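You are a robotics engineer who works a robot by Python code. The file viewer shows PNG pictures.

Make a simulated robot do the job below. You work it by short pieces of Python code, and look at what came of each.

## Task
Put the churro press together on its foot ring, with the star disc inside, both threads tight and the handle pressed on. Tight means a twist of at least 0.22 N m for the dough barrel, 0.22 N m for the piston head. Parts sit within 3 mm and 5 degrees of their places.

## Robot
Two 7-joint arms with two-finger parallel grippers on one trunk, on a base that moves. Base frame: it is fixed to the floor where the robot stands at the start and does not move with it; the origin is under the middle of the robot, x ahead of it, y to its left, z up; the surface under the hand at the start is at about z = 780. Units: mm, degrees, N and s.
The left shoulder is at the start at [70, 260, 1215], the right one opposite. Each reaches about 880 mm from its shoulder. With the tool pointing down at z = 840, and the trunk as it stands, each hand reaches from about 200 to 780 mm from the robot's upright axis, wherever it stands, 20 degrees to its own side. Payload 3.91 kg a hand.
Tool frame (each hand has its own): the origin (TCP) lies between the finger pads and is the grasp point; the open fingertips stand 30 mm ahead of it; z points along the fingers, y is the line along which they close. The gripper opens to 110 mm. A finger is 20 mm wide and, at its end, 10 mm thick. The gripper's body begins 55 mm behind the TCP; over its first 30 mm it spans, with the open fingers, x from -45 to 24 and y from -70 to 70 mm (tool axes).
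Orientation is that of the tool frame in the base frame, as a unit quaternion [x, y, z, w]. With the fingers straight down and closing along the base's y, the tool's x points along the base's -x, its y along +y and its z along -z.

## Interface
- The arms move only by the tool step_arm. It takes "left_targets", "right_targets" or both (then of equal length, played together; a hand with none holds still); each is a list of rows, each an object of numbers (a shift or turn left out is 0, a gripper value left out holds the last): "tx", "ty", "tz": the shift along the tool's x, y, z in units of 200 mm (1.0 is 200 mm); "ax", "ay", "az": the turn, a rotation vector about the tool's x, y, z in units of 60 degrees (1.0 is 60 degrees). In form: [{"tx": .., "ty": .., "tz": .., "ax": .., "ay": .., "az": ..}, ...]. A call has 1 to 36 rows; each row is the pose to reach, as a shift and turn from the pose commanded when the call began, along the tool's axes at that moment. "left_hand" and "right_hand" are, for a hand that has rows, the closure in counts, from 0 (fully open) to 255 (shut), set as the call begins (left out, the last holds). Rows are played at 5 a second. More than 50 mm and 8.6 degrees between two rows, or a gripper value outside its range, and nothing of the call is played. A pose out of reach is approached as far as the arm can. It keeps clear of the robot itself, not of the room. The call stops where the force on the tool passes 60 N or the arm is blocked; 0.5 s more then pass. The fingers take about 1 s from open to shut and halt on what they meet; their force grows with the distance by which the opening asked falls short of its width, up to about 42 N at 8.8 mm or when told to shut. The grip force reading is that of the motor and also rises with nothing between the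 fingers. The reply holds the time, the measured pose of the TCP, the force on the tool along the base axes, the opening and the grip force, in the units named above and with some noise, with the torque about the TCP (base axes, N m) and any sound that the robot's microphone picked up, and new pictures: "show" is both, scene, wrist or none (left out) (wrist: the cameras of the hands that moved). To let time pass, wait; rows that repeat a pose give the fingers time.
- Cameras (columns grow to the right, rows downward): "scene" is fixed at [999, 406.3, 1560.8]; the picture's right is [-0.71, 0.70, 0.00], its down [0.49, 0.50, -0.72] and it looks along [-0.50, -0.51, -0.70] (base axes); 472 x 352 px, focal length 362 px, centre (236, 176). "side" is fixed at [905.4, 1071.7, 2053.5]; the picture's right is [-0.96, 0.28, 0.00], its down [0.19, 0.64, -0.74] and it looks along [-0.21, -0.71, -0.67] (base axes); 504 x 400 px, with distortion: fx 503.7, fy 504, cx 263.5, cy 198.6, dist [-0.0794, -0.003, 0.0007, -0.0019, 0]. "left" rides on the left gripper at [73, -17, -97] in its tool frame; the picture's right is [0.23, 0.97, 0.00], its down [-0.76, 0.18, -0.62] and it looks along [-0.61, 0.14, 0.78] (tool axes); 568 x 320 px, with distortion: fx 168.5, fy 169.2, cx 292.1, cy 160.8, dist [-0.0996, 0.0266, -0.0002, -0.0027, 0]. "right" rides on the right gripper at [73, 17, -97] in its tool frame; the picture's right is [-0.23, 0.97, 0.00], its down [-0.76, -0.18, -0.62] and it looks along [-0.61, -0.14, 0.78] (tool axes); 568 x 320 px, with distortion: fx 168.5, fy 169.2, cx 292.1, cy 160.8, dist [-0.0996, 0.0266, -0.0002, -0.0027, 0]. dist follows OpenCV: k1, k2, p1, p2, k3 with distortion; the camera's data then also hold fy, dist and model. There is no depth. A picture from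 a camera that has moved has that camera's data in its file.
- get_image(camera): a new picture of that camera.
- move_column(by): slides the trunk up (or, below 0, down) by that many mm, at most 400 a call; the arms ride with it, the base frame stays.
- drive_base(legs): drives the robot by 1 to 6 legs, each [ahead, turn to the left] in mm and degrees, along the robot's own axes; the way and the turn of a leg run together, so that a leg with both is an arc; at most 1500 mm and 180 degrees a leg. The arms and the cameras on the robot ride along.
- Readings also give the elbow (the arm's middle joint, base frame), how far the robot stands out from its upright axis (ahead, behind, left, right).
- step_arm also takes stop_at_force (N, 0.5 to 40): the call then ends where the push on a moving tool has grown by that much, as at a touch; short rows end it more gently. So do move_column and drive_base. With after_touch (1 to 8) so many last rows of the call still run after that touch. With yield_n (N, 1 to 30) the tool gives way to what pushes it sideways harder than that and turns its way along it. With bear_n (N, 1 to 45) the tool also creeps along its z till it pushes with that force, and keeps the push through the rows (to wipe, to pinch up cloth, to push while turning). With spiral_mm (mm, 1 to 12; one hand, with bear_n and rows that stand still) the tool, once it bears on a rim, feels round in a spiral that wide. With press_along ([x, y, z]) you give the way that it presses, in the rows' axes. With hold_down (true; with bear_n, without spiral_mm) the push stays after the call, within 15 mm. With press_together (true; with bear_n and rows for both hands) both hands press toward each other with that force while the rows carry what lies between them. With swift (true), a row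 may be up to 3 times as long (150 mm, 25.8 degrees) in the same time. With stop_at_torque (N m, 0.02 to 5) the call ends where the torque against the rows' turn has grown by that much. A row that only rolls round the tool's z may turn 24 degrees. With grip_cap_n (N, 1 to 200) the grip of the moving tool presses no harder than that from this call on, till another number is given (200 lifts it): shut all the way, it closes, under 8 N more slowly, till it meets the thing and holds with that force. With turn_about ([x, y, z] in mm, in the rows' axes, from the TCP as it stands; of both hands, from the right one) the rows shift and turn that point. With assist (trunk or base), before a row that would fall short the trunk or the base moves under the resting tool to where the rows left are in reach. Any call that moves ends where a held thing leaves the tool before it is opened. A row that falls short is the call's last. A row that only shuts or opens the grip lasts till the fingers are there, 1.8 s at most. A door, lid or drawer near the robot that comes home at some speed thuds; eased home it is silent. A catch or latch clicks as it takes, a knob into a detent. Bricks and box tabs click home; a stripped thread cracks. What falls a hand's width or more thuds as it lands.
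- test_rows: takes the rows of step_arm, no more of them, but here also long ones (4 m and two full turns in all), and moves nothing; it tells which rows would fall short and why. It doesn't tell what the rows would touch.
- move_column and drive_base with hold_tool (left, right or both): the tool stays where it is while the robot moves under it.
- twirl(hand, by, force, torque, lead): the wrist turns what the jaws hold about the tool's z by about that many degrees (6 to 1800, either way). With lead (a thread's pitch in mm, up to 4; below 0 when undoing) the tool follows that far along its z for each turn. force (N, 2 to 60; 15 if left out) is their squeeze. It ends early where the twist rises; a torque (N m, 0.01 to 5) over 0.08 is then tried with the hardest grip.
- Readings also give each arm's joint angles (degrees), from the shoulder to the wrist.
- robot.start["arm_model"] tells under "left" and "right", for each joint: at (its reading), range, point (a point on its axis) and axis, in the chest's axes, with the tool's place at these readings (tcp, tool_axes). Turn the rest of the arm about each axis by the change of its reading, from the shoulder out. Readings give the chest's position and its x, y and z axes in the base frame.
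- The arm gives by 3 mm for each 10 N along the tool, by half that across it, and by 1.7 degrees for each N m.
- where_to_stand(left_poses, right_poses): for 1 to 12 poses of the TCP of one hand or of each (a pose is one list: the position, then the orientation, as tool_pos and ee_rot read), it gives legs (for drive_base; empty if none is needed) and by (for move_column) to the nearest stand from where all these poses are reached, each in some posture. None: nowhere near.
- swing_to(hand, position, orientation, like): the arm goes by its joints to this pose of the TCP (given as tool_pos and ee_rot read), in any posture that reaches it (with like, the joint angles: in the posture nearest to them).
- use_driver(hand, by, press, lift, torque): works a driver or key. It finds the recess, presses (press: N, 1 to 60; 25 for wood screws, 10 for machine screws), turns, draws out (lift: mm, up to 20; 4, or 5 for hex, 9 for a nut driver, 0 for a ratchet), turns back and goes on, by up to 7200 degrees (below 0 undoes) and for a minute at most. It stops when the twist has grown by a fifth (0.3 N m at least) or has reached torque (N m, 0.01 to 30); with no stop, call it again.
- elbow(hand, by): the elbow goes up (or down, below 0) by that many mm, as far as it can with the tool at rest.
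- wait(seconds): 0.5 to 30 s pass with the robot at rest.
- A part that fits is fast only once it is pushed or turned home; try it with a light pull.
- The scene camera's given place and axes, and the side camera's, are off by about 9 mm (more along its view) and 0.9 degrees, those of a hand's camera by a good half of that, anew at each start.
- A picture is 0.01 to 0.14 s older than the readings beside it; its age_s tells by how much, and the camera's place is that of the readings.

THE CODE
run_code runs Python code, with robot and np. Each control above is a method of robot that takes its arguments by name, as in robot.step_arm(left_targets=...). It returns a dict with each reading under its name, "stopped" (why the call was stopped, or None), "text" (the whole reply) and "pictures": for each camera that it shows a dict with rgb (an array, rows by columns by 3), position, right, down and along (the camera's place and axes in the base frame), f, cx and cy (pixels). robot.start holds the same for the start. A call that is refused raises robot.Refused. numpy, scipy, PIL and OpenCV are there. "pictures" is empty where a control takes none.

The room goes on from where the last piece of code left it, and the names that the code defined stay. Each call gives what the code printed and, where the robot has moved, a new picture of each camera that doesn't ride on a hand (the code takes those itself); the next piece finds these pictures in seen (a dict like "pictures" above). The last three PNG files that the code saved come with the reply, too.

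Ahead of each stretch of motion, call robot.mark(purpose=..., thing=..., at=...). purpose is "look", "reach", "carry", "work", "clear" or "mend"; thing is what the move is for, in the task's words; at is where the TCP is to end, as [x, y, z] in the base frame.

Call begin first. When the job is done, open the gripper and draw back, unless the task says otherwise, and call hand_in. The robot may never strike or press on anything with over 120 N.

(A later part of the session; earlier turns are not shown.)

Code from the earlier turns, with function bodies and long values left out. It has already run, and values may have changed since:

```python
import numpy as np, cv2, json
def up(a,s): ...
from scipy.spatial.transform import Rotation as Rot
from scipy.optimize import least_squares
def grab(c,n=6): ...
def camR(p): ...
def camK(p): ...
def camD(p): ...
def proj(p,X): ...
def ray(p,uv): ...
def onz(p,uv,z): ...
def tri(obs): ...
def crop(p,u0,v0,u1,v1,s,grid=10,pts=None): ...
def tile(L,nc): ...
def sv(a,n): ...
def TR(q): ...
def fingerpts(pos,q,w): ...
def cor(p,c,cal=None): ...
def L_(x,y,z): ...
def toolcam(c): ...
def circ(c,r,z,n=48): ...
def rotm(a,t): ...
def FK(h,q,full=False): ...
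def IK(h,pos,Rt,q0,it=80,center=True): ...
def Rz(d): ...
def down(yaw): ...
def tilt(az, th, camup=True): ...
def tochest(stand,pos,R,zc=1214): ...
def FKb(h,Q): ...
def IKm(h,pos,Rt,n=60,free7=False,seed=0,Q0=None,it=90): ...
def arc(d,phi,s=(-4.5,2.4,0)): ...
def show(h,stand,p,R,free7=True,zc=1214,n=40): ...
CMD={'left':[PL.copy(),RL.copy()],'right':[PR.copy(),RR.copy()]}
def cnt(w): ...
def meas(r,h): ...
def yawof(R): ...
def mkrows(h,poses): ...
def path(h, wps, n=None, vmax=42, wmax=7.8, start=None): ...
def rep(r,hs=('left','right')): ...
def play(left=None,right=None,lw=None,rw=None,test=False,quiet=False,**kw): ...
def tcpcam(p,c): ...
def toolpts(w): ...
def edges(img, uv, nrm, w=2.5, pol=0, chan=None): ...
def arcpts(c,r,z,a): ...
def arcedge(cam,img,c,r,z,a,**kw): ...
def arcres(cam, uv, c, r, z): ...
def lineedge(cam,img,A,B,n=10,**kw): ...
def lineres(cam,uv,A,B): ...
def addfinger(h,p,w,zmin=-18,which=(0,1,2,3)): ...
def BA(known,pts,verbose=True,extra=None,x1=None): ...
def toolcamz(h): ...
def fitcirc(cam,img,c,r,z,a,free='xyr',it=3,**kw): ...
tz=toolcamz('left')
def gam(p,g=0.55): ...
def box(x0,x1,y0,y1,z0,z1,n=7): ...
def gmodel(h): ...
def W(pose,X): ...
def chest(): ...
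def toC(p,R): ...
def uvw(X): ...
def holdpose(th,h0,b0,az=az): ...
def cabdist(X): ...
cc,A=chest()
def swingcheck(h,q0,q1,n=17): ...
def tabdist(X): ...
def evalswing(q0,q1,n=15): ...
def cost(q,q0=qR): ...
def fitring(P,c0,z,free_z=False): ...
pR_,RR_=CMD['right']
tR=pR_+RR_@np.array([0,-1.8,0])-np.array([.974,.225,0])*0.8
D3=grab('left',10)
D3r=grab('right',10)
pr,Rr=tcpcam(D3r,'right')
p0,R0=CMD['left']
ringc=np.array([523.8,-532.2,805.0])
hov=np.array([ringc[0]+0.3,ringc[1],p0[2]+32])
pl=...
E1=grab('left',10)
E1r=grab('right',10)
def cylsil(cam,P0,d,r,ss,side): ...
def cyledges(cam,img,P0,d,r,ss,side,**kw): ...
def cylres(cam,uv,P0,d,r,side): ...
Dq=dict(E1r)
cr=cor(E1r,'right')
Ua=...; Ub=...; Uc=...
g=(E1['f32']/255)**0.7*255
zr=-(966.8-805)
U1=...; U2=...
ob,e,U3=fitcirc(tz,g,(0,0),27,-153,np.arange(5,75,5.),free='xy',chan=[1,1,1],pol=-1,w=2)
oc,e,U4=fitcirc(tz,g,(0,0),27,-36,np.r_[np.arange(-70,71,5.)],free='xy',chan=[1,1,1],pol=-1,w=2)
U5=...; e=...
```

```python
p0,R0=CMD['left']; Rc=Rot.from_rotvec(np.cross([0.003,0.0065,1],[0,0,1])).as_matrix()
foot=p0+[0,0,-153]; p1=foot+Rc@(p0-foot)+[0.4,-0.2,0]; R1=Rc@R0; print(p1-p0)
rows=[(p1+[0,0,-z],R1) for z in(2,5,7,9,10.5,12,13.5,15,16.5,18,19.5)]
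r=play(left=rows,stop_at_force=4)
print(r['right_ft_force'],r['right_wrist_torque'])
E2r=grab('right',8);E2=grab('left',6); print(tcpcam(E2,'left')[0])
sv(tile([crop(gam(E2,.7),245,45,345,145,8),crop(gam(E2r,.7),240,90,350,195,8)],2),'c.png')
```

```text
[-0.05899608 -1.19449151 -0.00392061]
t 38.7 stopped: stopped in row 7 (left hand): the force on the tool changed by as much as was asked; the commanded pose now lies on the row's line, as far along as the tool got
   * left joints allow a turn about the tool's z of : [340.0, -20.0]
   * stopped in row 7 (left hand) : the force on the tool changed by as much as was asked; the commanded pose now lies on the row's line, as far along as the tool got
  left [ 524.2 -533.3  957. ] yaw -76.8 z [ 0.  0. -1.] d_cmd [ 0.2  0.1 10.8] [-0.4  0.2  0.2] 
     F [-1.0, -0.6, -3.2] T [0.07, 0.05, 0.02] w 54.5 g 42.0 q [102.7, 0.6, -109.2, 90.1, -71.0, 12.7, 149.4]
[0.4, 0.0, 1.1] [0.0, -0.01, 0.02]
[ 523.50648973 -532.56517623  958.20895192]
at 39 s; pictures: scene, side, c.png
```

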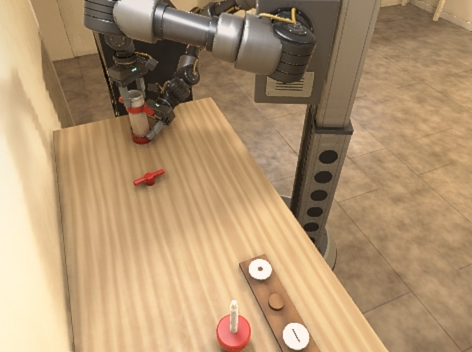

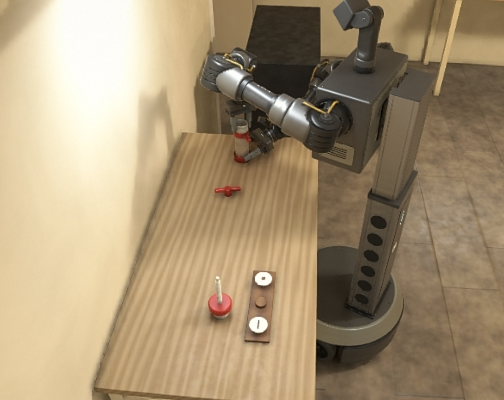

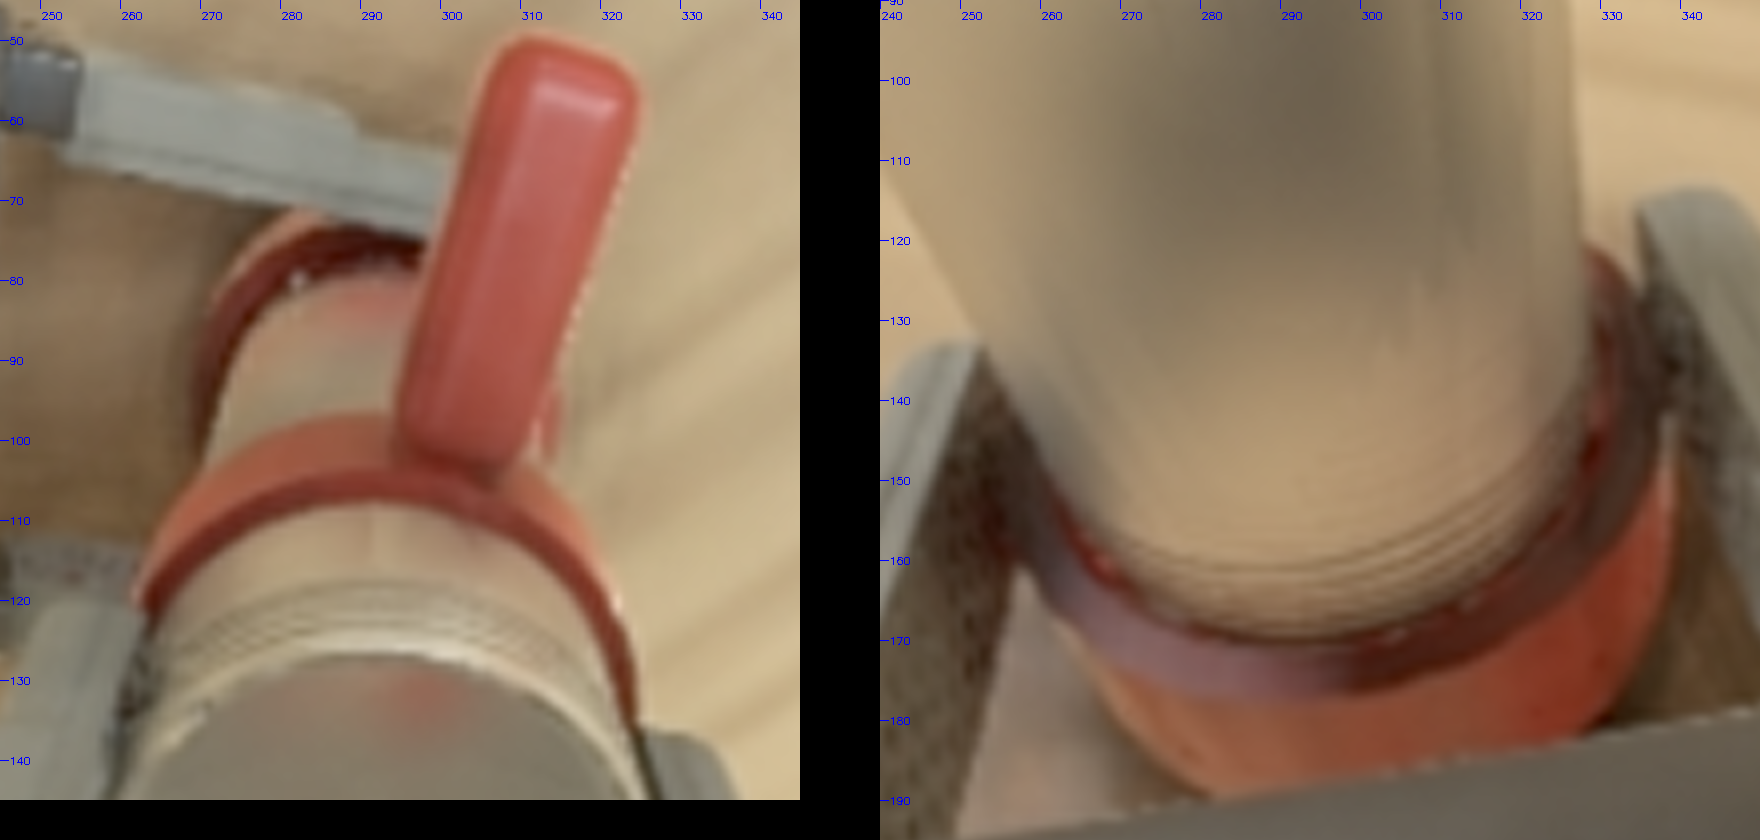

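```python
c=cor(E2,'left'); pR2=tcpcam(E2r,'right')
sv(crop(gam(E2,.6),140,20,350,190,7,pts=proj(c,np.vstack([W(pR2,gmodel('right')[-60:]),circ(ringc,71.5,913,120)]))),'c.png')
def rollrows(total,step=18,dz=0,ease=True):
    n=int(np.ceil(abs(total)/step))+(2 if ease else 0); k=np.arange(1,n+1); v=np.minimum(1,np.minimum(k,n+1-k)/2.) if ease else np.ones(n); u=np.cumsum(v)/v.sum()
    return [dict(az=float(total*x/60),tz=float(dz*x/200)) for x in u]
print(robot.test_rows(left_targets=rollrows(310))['text'])
```

```text
every row is in reach
at 39 s; pictures: scene, side, c.png
```

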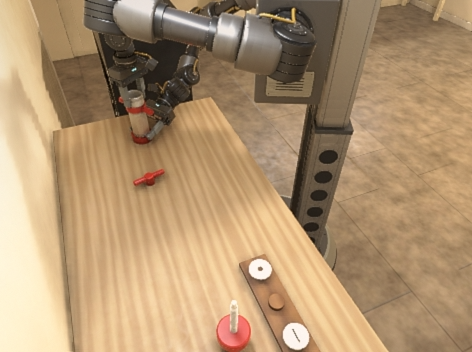

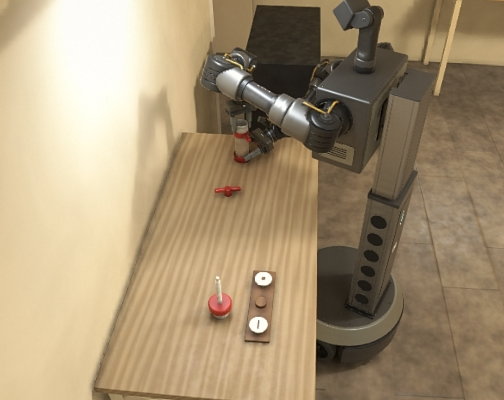

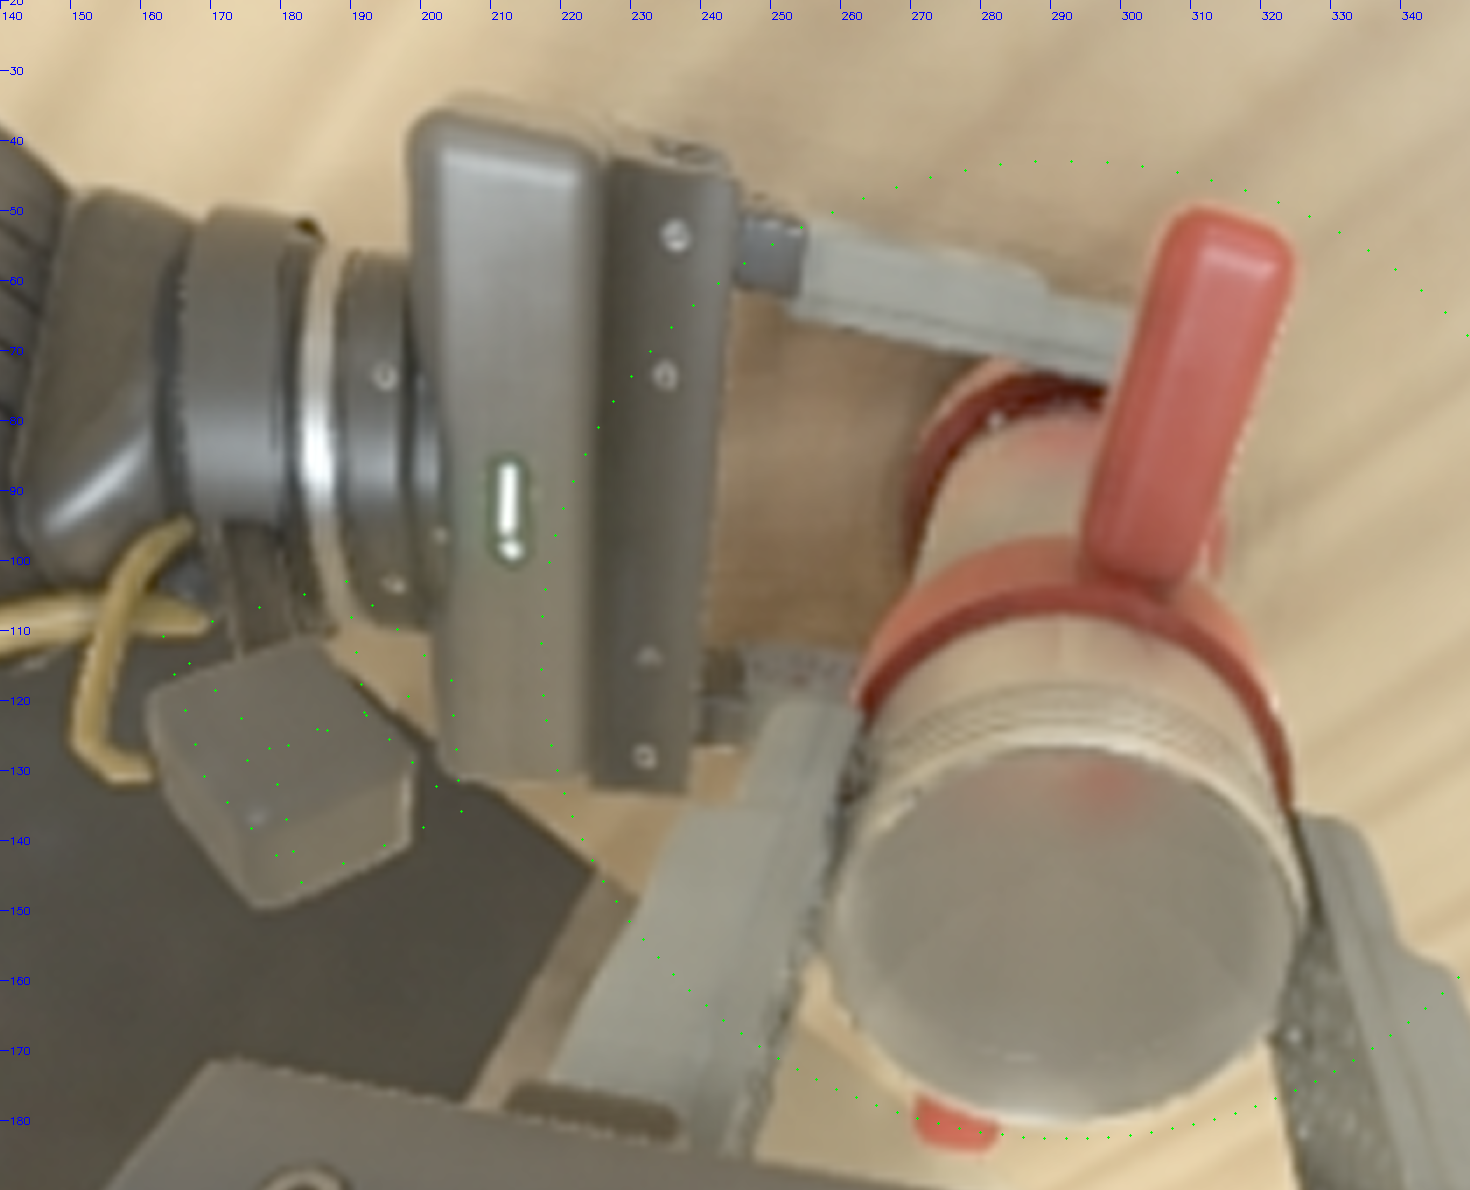

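```python
robot.mark(purpose='work',thing='dough barrel',at=[524,-533,952])
def raw(h,rows,**kw):
    r=robot.step_arm(**{h+'_targets':rows},**kw); CMD[h]=list(meas(r,h)); rep(r); return r
r=raw('left',rollrows(310,18),bear_n=4,stop_at_torque=0.15)
F1r=grab('right',6);F1=grab('left',4); print(tcpcam(F1,'left')[0])
sv(tile([crop(gam(F1,.7),235,45,355,185,6),crop(gam(F1r,.7),240,90,350,195,8)],2),'c.png')
```

```text
t 43.1 stopped: None
   * left joints allow a turn about the tool's z of : [30.0, -330.0]
  left [ 523.4 -532.6  955.4] yaw -27.3 z [-0.002  0.    -1.   ] d_cmd [0. 0. 0.] [0. 0. 0.] 
     F [-3.4, 0.3, 3.9] T [0.17, 0.21, 0.03] w 54.5 g 41.7 q [122.8, -13.9, -147.3, 95.8, -22.5, 26.5, -141.5]
  right [ 506.9 -537.4  813. ] yaw -167.2 z [ 0.931  0.212 -0.297] d_cmd [ 1.9 -0.4  0. ] [ 0.1  0.3 -0.2] 
     F [2.4, -0.1, -0.1] T [-0.05, 0.09, -0.07] w 68.6 g 41.4 q [54.5, 29.4, -110.0, 98.5, 22.8, -12.9, -123.4]
[ 523.80279803 -533.81893469  954.37000899]
at 43 s; pictures: scene, side, c.png
```

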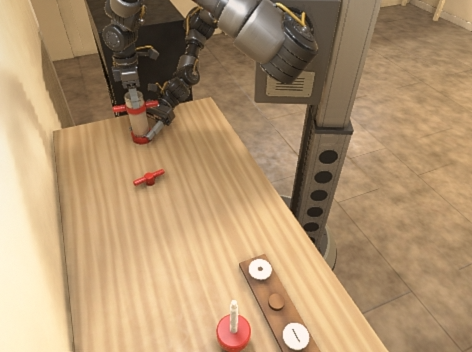

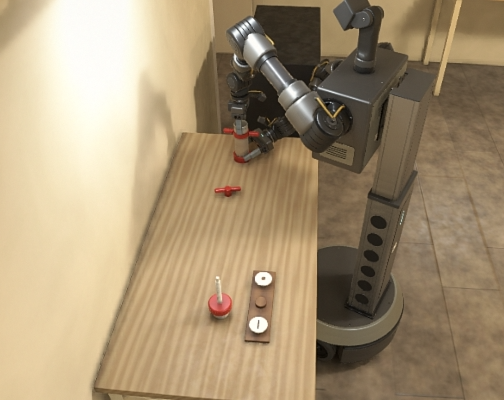

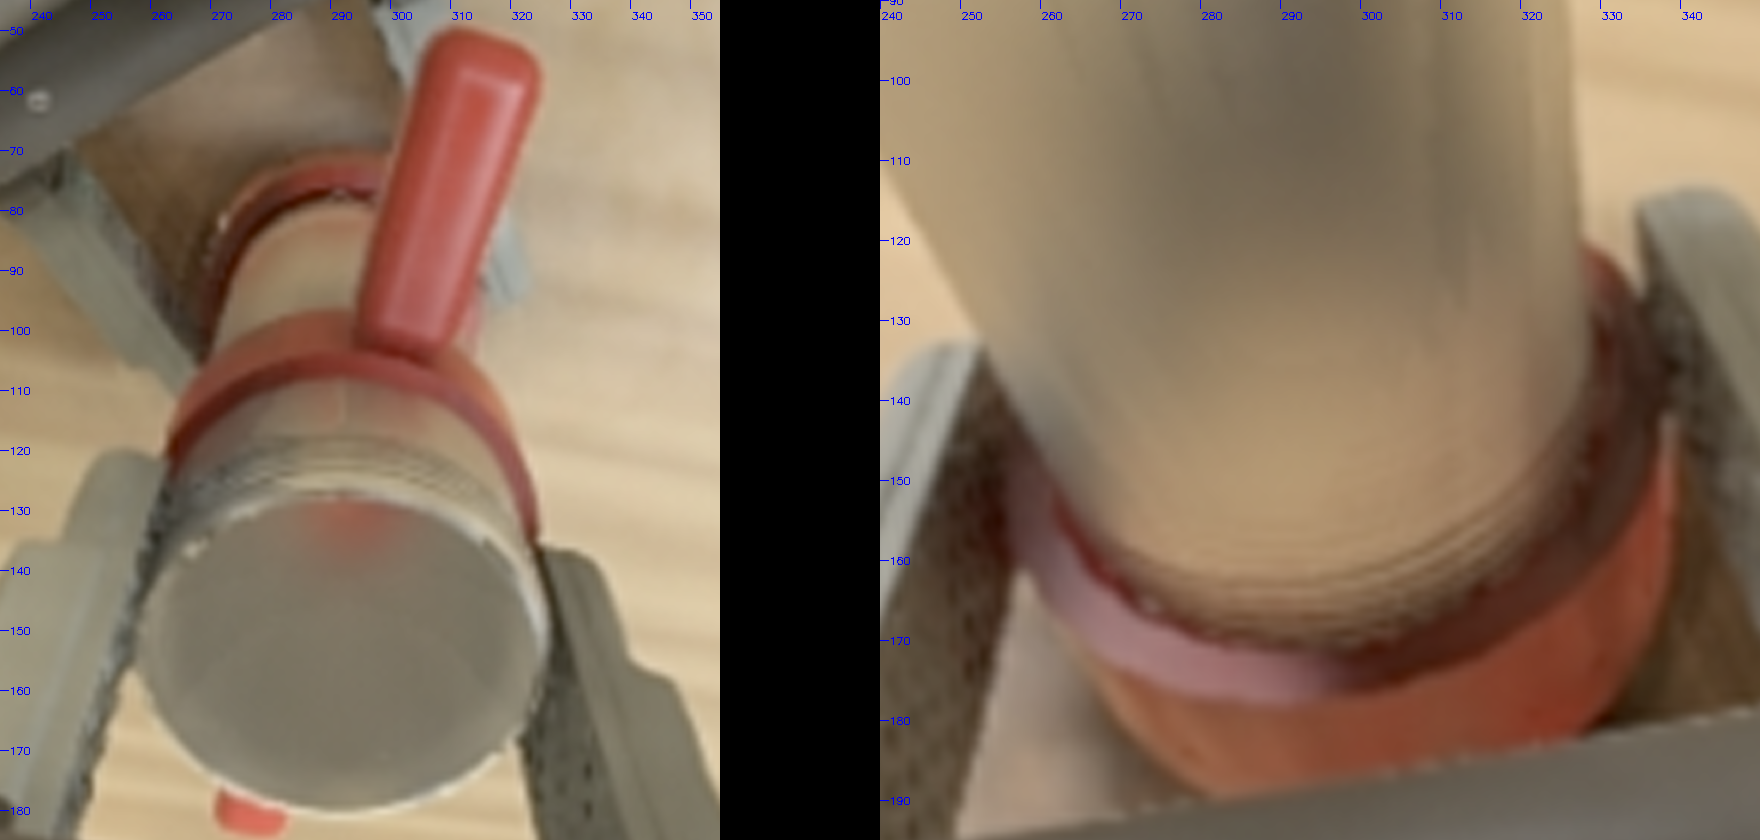

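```python
def zprofile(P,cam,c0,r,zs,az=np.arange(185,226,3.)):
    o=[]
    for z in zs:
        uv=proj(cam,arcpts(c0,r,z,az)); o.append(cv2.remap(P['f32'].mean(2).astype(np.float32),uv[None,:,0].astype(np.float32),uv[None,:,1].astype(np.float32),cv2.INTER_CUBIC).mean())
    return np.array(o)
from scipy.signal import find_peaks
zs=np.arange(800,835,0.1); cr=cor(E1r,'right')
for n,P in(('hover',E1r),('touch',E2r),('turned',F1r)):
    pf=zprofile(P,cr,(522.6,-532.8),27.3,zs); k,_=find_peaks(-pf,prominence=1.5); print(n,zs[k].round(1))
```

```text
hover [805.3 810.2 814.6 817.7 820.8 823.9 831.5]
touch [803.4 812.5 815.6]
turned [813.2]
at 43 s; pictures: none, as the robot has not moved
```

```python
from scipy.ndimage import gaussian_filter1d as gf
for n,P in(('hover',E1r),('touch',E2r),('turned',F1r)):
    pf=zprofile(P,cr,(522.6,-532.8),27.3,zs,az=np.arange(205,236,2.)); d=gf(pf,4)-gf(pf,14); k,pp=find_peaks(-d,prominence=0.5); print(n,zs[k].round(1),pp['prominences'].round(1))
sv(tile([crop(gam(P,.7),280,135,335,180,12) for P in(E1r,E2r,F1r)],3),'c.png')
```

```text
hover [804.8 811.  815.1 817.9 820.9 824.1 828.2 831.1] [ 3.8 15.3  4.8  8.9 10.1 11.5  1.1  2. ]
touch [803.5 806.5 809.4 812.6 815.8 819.9 822.9 830.5] [4.4 2.  4.4 7.5 9.7 0.6 1.7 1.1]
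turned [803.8 807.  810.  813.4 817.9 820.9 828.5] [1.  2.9 4.9 9.8 0.7 1.3 0.8]
at 43 s; pictures: c.png
```

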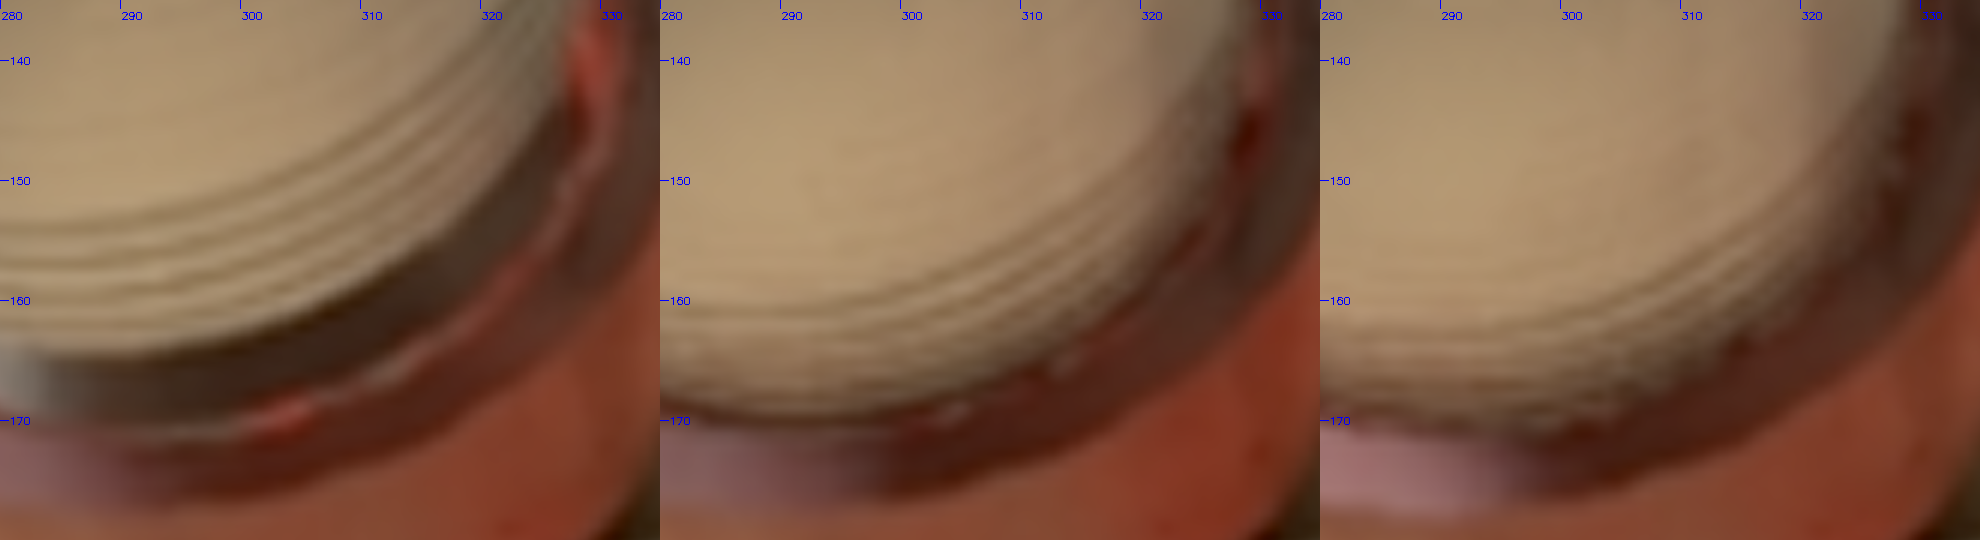

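```python
robot.mark(purpose='work',thing='dough barrel',at=[524,-533,947])
r=robot.twirl(hand='left',by=720,force=25,torque=0.35,lead=3)
CMD['left']=list(meas(r,'left')); rep(r)
F2r=grab('right',6);F2=grab('left',4); print(tcpcam(F2,'left')[0])
def grooves(P):
    pf=zprofile(P,cor(E1r,'right'),(522.6,-532.8),27.3,np.arange(795,835,.1),az=np.arange(205,236,2.)); d=gf(pf,4)-gf(pf,14); k,pp=find_peaks(-d,prominence=0.5); print(np.arange(795,835,.1)[k].round(1),pp['prominences'].round(1))
grooves(F2r)
sv(tile([crop(gam(F2,.7),235,45,355,185,6),crop(gam(F2r,.7),240,90,350,195,8)],2),'c.png')
```

```text
t 90.2 stopped: None
   * left_mean force : [0.2, 0.5, 0.14]
   * right_mean force : [-0.12, 0.16, 0.42]
   * fingers rolled : 720.0
   * strokes : 5
  left [ 523.3 -533.7  946.1] yaw -27.8 z [-0.014  0.003 -1.   ] d_cmd [0. 0. 0.] [0. 0. 0.] 
     F [-0.2, -0.5, -0.1] T [-0.02, -0.01, 0.03] w 69.2 g 0.1 q [108.1, -2.0, -120.6, 91.4, -58.0, 18.0, -157.6]
  right [ 506.2 -537.2  812.9] yaw -167.1 z [ 0.931  0.213 -0.295] d_cmd [ 1.2 -0.2 -0.1] [ 0.   0.2 -0.1] 
     F [0.0, 0.1, -0.4] T [-0.05, 0.0, 0.01] w 68.6 g 42.1 q [54.6, 29.6, -110.1, 98.8, 22.8, -13.0, -123.5]
[ 524.32806116 -534.72117357  946.96955737]
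[800.8 803.6 807.  814.8 818.2] [0.6 1.9 5.6 1.3 1. ]
at 90 s; pictures: scene, side, c.png
```

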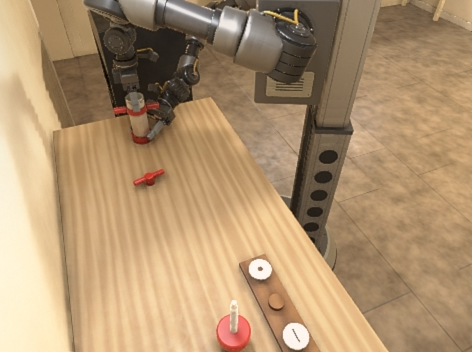

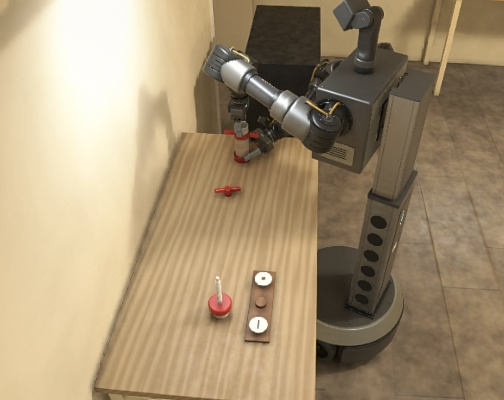

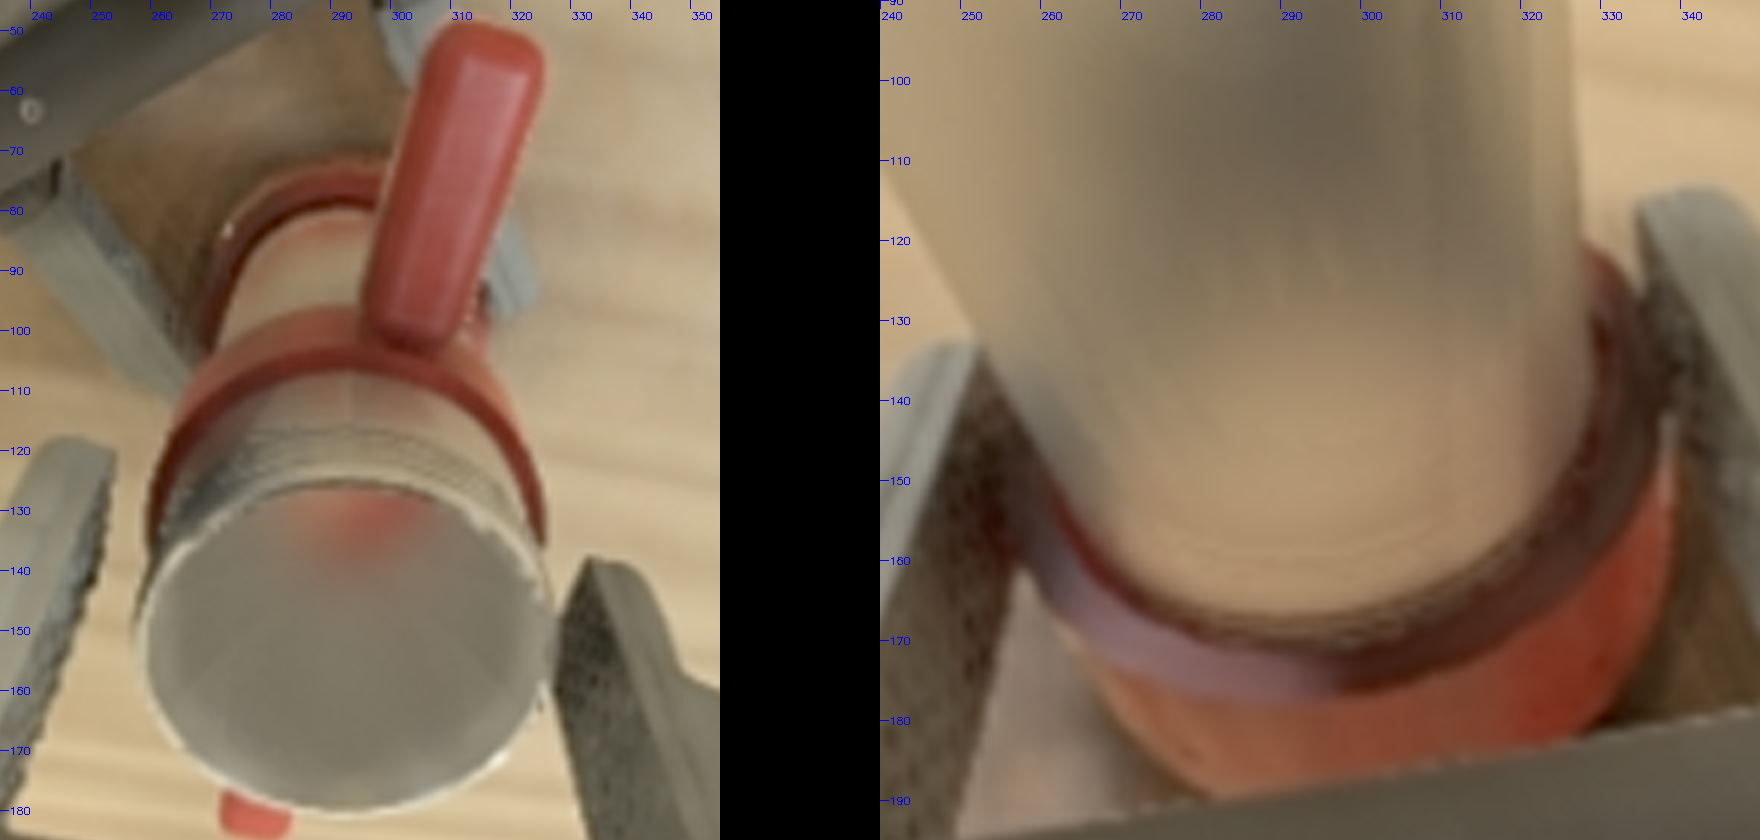

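```python
pc,Rc_=tcpcam(F2,'left'); pm,Rm=meas(r,'left'); zax=(Rc_[:,2]+Rm[:,2])/2; print(Rc_[:,2],Rm[:,2])
Rc=Rot.from_rotvec(np.cross(zax,[0,0,-1])).as_matrix(); p0,R0=CMD['left']; piv=p0+R0@[0,0,15]
r=play(left=[(piv+Rc@(p0-piv),Rc@R0)])
r=robot.twirl(hand='left',by=540,force=25,torque=0.35,lead=3.1)
CMD['left']=list(meas(r,'left')); rep(r)
F3r=grab('right',6);F3=grab('left',6); print(tcpcam(F3,'left')[0]); grooves(F3r)
sv(tile([crop(gam(F3,.7),205,35,375,205,5),crop(gam(F3r,.7),240,90,350,195,8)],2),'c.png')
```

```text
[-0.01088936  0.00247262 -0.99993765] [-0.01358734  0.00335835 -0.99990205]
t 90.8 stopped: None
   * left joints allow a turn about the tool's z of : [20.0, -330.0]
  left [ 522.7 -533.6  947. ] yaw -27.8 z [ 0.006 -0.001 -1.   ] d_cmd [-0.4  0.1  0.9] [-0.1 -0.4 -0. ] 
     F [-0.2, -0.1, -0.8] T [-0.01, 0.01, -0.03] w 69.2 g 0.1 q [108.4, -2.4, -120.6, 92.1, -58.2, 16.8, -156.7]
t 111.2 stopped: the twist at the wrist rose to the torque asked for
   * left_mean force : [0.26, 0.18, -0.1]
   * right_mean force : [0.03, -0.31, 0.36]
   * fingers rolled : 40.0
   * strokes : 2
  left [ 522.6 -534.   946. ] yaw 163.1 z [-0.006  0.003 -1.   ] d_cmd [0. 0. 0.] [0. 0. 0.] 
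     F [0.5, -1.3, 0.6] T [0.0, 0.01, -0.01] w 69.4 g 0.0 q [93.0, 2.0, -95.5, 86.0, -84.8, 3.7, 23.7]
  right [ 506.3 -537.3  812.9] yaw -167.1 z [ 0.931  0.213 -0.295] d_cmd [ 1.3 -0.3 -0.1] [ 0.   0.2 -0.1] 
     F [1.1, 0.5, 0.4] T [-0.09, 0.01, 0.01] w 68.6 g 41.1 q [54.6, 29.6, -110.1, 98.8, 22.8, -13.0, -123.5]
[ 523.08835202 -534.26899648  945.05263993]
[802.7 806.6 814.4 817.9 822.2] [3.2 6.5 1.8 1.3 0.9]
at 111 s; pictures: scene, side, c.png
```

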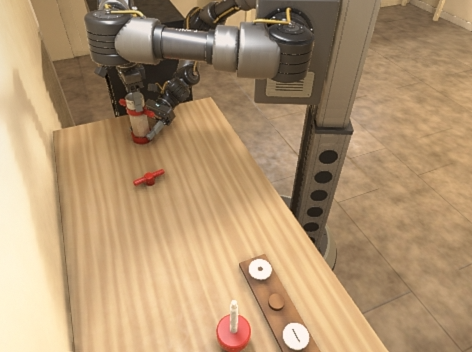

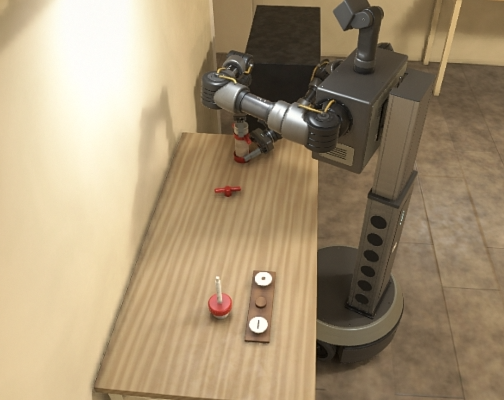

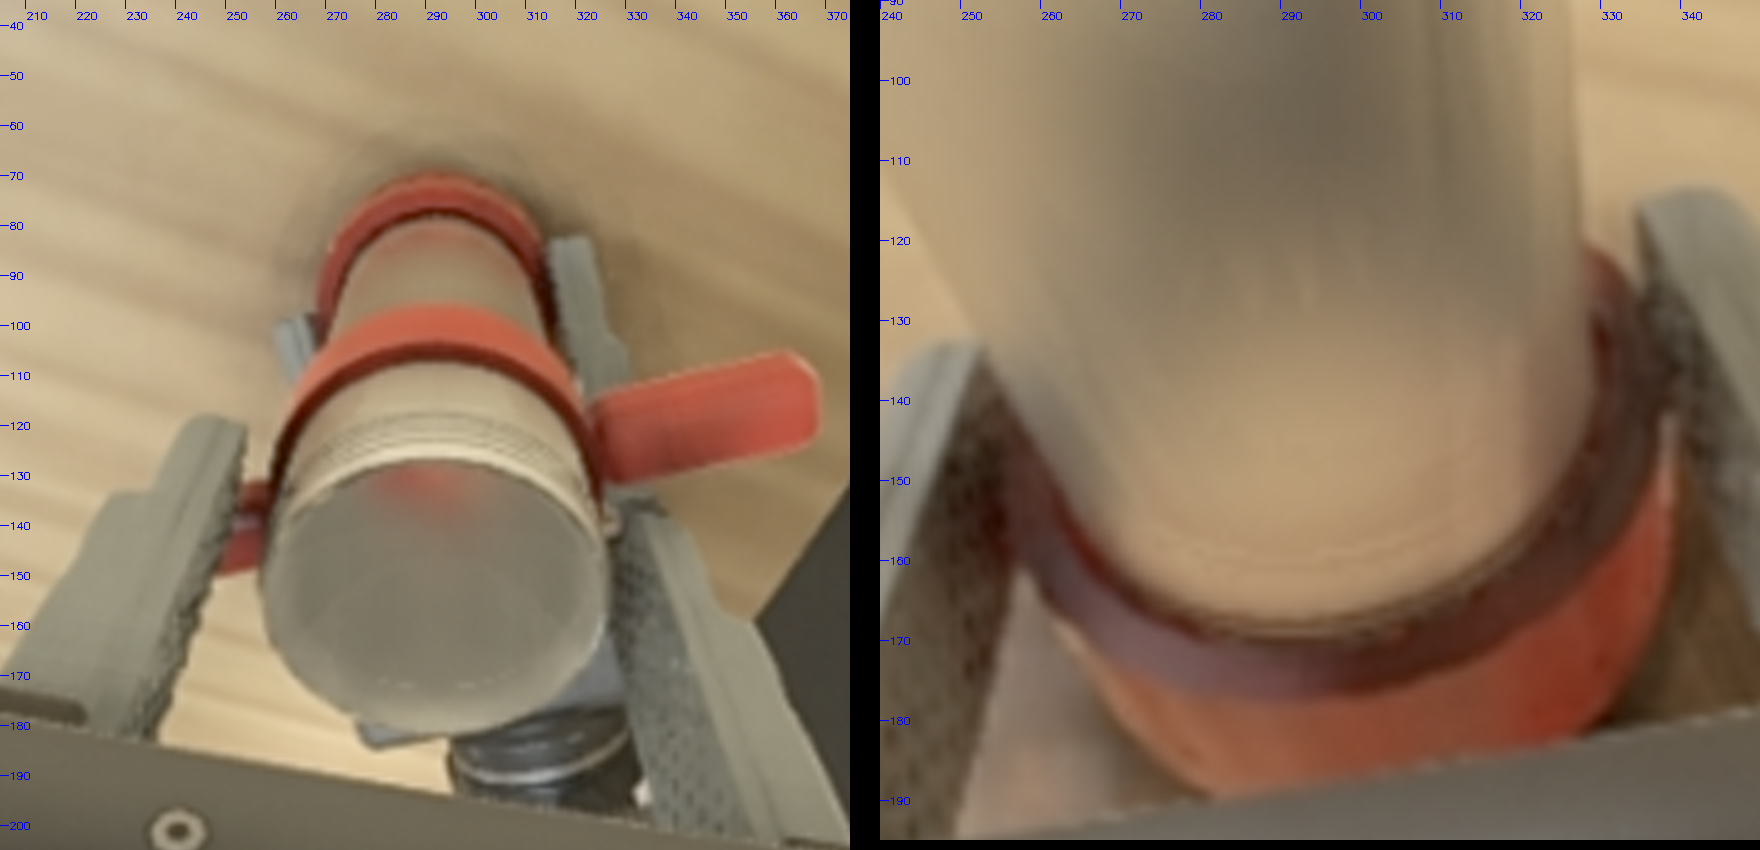

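```python
g=(F3['f32']/255)**0.7*255; c=cor(F3,'left')
for z in(942,944,946): print(fitcirc(c,g,(523,-533),25.3,z,np.arange(0,360,6.),chan=[1,1,1],pol=1,w=2)[:2])
headc=np.array([779.8,184.2,835])
p0,R0=CMD['left']
pl=path('left',[(p0+[0,0,42],down(163)),(p0+[45,70,68],down(166)),([760,-150,1015],down(175)),([790,120,1005],down(184)),([headc[0],headc[1],985],down(185))],vmax=44)
print(len(pl)); play(left=pl,test=True)
play(left=pl+path('left',[([headc[0],headc[1],897],down(185))],start=pl[-1]),test=True)
o=IKm('left',*toC([780,184,897],down(185)),n=80); print([(q.round(0).tolist(),round(m)) for q,m,e in o])
```

```text
({'x': 522.89, 'y': -532.37, 'r': 25.29, 'z': 942.0}, 1.38)
({'x': 523.88, 'y': -532.78, 'r': 25.16, 'z': 944.0}, 1.28)
({'x': 524.78, 'y': -533.41, 'r': 25.14, 'z': 946.0}, 1.34)
22
left hand would fall short: row 15, 16, 17, 18, 19, 20, 21, 22 (row 15: joint 3, 5 at its end (1 is at the shoulder); short by 25.0 mm and 1.0 degrees; another posture of the arm reaches the last pose; with assist the robot looks for a place from which the rows are in reach)
left hand would fall short: row 15, 16, 17, 18, 19, 20, 21, 22, 23, 24, 25 (row 15: joint 3, 5 at its end (1 is at the shoulder); short by 25.0 mm and 1.0 degrees; another posture of the arm reaches the last pose; with assist the robot looks for a place from which the rows are in reach)
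[([118.0, 48.0, 109.0, 105.0, 46.0, 8.0, -11.0], 38), ([43.0, 113.0, -83.0, 105.0, -50.0, 8.0, -43.0], 34), ([-7.0, 120.0, -69.0, 107.0, -12.0, 13.0, -30.0], 27)]
at 111 s; pictures: scene, side
```

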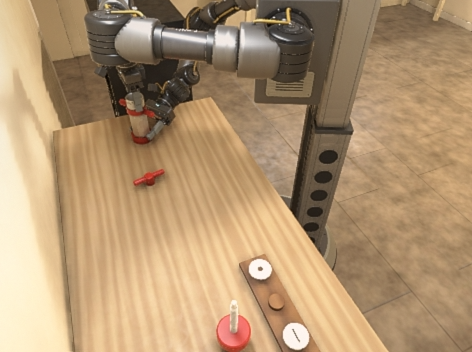

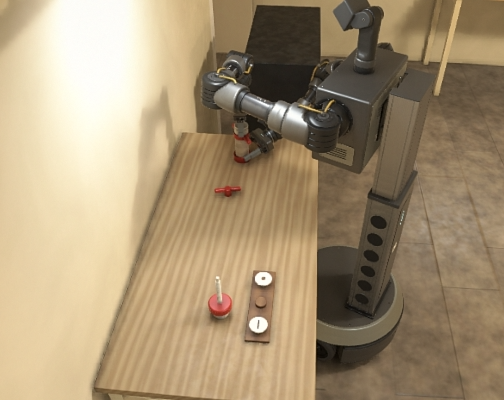

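```python
sh=cc+A@np.array([70,260,0]); print(sh)
def lean(p,yaw,deg):
    d=np.array(p[:2])-sh[:2]; d=d/np.linalg.norm(d); return Rot.from_rotvec(np.radians(deg)*np.array([d[1],-d[0],0])).as_matrix()@down(yaw)
def tst(pl,h='left'):
    try: return robot.test_rows(**{h+'_targets':mkrows(h,pl)})['text'][:170]
    except Exception as e: return str(e)[:150]
for out,zm,ln in((0,960,0),(80,1000,0),(80,950,0),(0,1000,15),(0,1000,30),(60,1000,20),(0,1000,-20),(100,1000,-15)):
    a=[760+out*.8,-150,zm+10];b=[790+out,60,zm]
    pl=path('left',[(p0+[0,0,42],down(163)),(p0+[45,70,68],down(166)),(a,lean(a,175,ln)),(b,lean(b,182,ln)),([headc[0],headc[1],985],down(185))],vmax=44)
    print(out,zm,ln,len(pl),tst(pl))
```

```text
[ 401.21   -47.17  1216.119]
0 960 0 22 left hand would fall short: row 16, 17, 18, 19, 20, 21, 22 (row 16: joint 3, 5 at its end (1 is at the shoulder); short by 37.0 mm and 1.0 degrees; another posture of the
80 1000 0 24 left hand would fall short: row 17, 18, 19, 20, 21, 22, 23, 24 (row 17: joint 3, 5 at its end (1 is at the shoulder); short by 37.0 mm and 1.0 degrees; another posture of
80 950 0 24 left hand would fall short: row 18, 19, 20, 21, 22, 23, 24 (row 18: joint 3, 5 at its end (1 is at the shoulder); short by 21.0 mm and 1.0 degrees; another posture of the
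0 1000 15 22 left hand would fall short: row 15, 16, 17, 18, 19, 20, 21, 22 (row 15: joint 3, 5 at its end (1 is at the shoulder); short by 27.0 mm and 1.0 degrees; another posture of
0 1000 30 24 left hand would fall short: row 13, 14, 15, 16, 17, 18, 19, 20, 21, 22, 23, 24 (row 13: joint 3, 4 at its end (1 is at the shoulder); short by 7.0 mm and 1.0 degrees; ano
60 1000 20 24 left hand would fall short: row 16, 17, 18, 19, 20, 21, 22, 23, 24 (row 16: joint 3, 5 at its end (1 is at the shoulder); short by 7.0 mm and 0.0 degrees; another posture
0 1000 -20 22 left hand would fall short: row 15, 16, 17, 18, 19, 20, 21, 22 (row 15: joint 3, 5 at its end (1 is at the shoulder); short by 18.0 mm and 1.0 degrees; another posture of
100 1000 -15 24 left hand would fall short: row 17, 18, 19, 20, 21, 22, 23, 24 (row 17: joint 3, 5 at its end (1 is at the shoulder); short by 48.0 mm and 2.0 degrees; another posture of
at 111 s; pictures: scene, side
```

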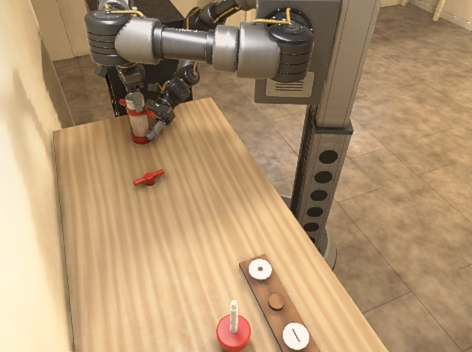

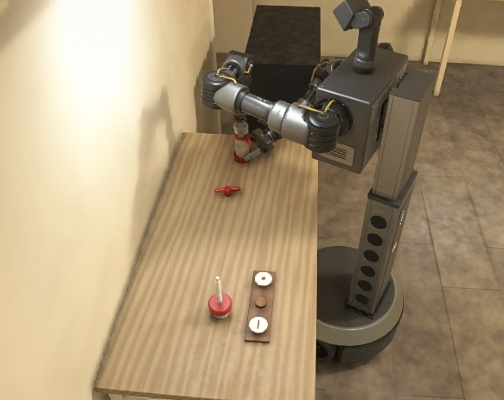

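```python
def lean2(p,yaw,deg,rad=0):
    d=np.array(p[:2])-sh[:2]; d=d/np.linalg.norm(d); return Rot.from_rotvec(np.radians(deg)*np.array([d[0],d[1],0])+np.radians(rad)*np.array([d[1],-d[0],0])).as_matrix()@down(yaw)
for out,zm,ln in((0,1000,15),(0,1000,-15),(0,1000,25),(0,1000,-25),(0,1000,35),(0,1000,-35),(40,960,-25),(40,960,25)):
    a=[760+out*.8,-190,zm+10];b=[795+out,30,zm]
    pl=path('left',[(p0+[0,0,42],down(163)),(p0+[45,70,68],down(166)),(a,lean2(a,175,ln)),(b,lean2(b,182,ln)),([headc[0],headc[1],985],down(185))],vmax=44)
    print(out,zm,ln,len(pl),tst(pl))
q0=IKm('left',*toC(p0+[0,0,50],down(163)),Q0=[[100,0,-105,90,-75,10,25]],it=14,)
q0=q0[0][0]; print(q0.round(0))
for q1,m,e in IKm('left',*toC([780,184,1000],down(185)),n=120):
    Q=q0+(q1-q0)*np.linspace(0,1,9)[:,None]; p,R,P,_=FKb('left',Q); X=cc+p@A.T
    print(q1.round(0),round(m)); print(np.c_[uvw(X),np.degrees(np.arccos(-R[:,2,2]))].round(0).T)
```

```text
0 1000 15 23 left hand would fall short: row 16, 17, 18, 19, 20, 21, 22, 23 (row 16: joint 3, 5 at its end (1 is at the shoulder); short by 31.0 mm and 1.0 degrees; another posture of
0 1000 -15 23 left hand would fall short: row 15, 16, 17, 18, 19, 20, 21, 22, 23 (row 15: joint 5 at its end (1 is at the shoulder); short by 4.0 mm and 0.0 degrees; another posture of
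0 1000 25 23 left hand would fall short: row 15, 16, 17, 18, 19, 20, 21, 22, 23 (row 15: joint 3, 5 at its end (1 is at the shoulder); short by 8.0 mm and 0.0 degrees; another posture
0 1000 -25 23 every row is in reach
0 1000 35 24 left hand would fall short: row 14, 15, 16, 17, 18, 19, 20, 21, 22, 23, 24 (row 14: joint 3, 5 at its end (1 is at the shoulder); short by 6.0 mm and 0.0 degrees; another
0 1000 -35 24 every row is in reach
40 960 -25 23 every row is in reach
40 960 25 23 left hand would fall short: row 16, 17, 18, 19, 20, 21, 22, 23 (row 16: joint 3, 5 at its end (1 is at the shoulder); short by 15.0 mm and 1.0 degrees; another posture of
[ 106.    1. -107.   90.  -74.   16.   29.]
[132.  39.  94. 109.  49.  19. -13.] 35
[[ 683.  596.  515.  445.  397.  388.  432.  531.  657.]
 [-303. -422. -401. -212.   91.  397.  590.  605.  459.]
 [ 996. 1193. 1464. 1698. 1790. 1696. 1457. 1183. 1000.]
 [   0.   39.   77.  109.  125.  111.   79.   40.    0.]]
[ 33. 124. -67. 109. -55.  18. -41.] 23
[[ 683.  715.  743.  761.  764.  751.  724.  690.  657.]
 [-303. -247. -174.  -82.   27.  146.  266.  375.  459.]
 [ 996.  959.  920.  882.  854.  845.  864.  916. 1000.]
 [   0.   13.   23.   30.   31.   29.   22.   12.    0.]]
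[  3. 132. -70. 111. -19.  23. -32.] 15
[[ 683.  699.  711.  715.  706.  686.  663.  649.  657.]
 [-303. -251. -177.  -78.   43.  176.  304.  405.  459.]
 [ 996.  933.  872.  819.  784.  781.  820.  899. 1000.]
 [   0.   19.   32.   40.   41.   36.   26.   13.    0.]]
[-34. 140. -81. 110.  30.  22. -18.] 7
[[ 683.  679.  671.  653.  624.  593.  578.  601.  657.]
 [-303. -256. -177.  -60.   89.  249.  385.  462.  459.]
 [ 996.  898.  811.  741.  705.  723.  800.  908. 1000.]
 [   0.   24.   41.   48.   46.   36.   22.   10.    0.]]
at 111 s; pictures: scene, side
```

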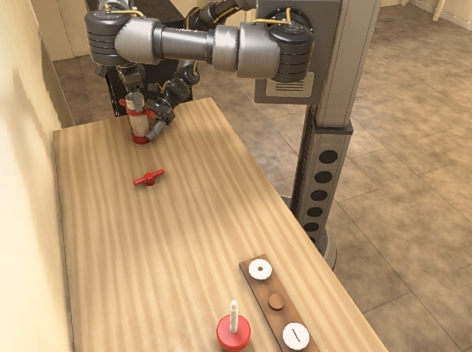

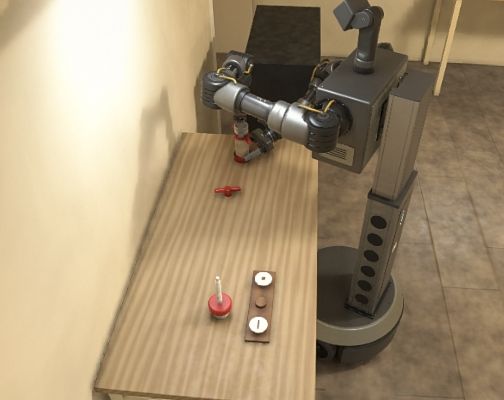

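```python
a=[760,-190,1010];b=[795,30,1005]
wp=[(p0+[0,0,42],down(163)),(p0+[45,70,68],down(166)),(a,lean2(a,175,-29)),(b,lean2(b,182,-29)),([headc[0],headc[1],992],down(185))]
pl=path('left',wp,vmax=44)
a2=[740,-230,1085];b2=[790,30,1020]
back=[([headc[0],headc[1],897],down(185)),([headc[0],headc[1],950],down(185)),(b2,lean2(b2,205,-29)),(a2,lean2(a2,245,-29)),([560,-490,1095],down(278)),([523,-533,1080],down(283)),([523,-533,1020],down(283))]
print(tst(pl[1::2]+[pl[-1]]+[(np.array(p,float),R) for p,R in back]))
print(len(pl),tst(pl))
robot.mark(purpose='reach',thing='piston head',at=[780,184,897])
r=play(left=pl,lw=69)
G1=grab('left',10); p,R=tcpcam(G1,'left'); print(p,R[:,2]); c=cor(G1,'left')
sv(up(G1['rgb'],2),'a.png')
sv(crop(gam(G1,.9),245,50,345,150,12,pts=proj(c,np.vstack([circ(headc,33,835),circ(headc,5,947,16)]))),'c.png')
```

```text
every row is in reach
23 every row is in reach
t 116.2 stopped: None
   * left joints allow a turn about the tool's z of : [130.0, -220.0]
  left [778.7 185.2 990.2] yaw -175.1 z [ 0.002 -0.008 -1.   ] d_cmd [-1.1  1.  -1.8] [-0.5 -0.1 -0.1] 
     F [-0.5, -0.2, 1.0] T [0.01, -0.06, 0.01] w 69.4 g 0.1 q [48.6, 120.0, -69.8, 106.8, -67.8, 14.0, -45.3]
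[780.00235603 185.39656913 991.59132045] [ 0.00106465 -0.00712658 -0.99997404]
at 116 s; pictures: scene, side, a.png, c.png
```

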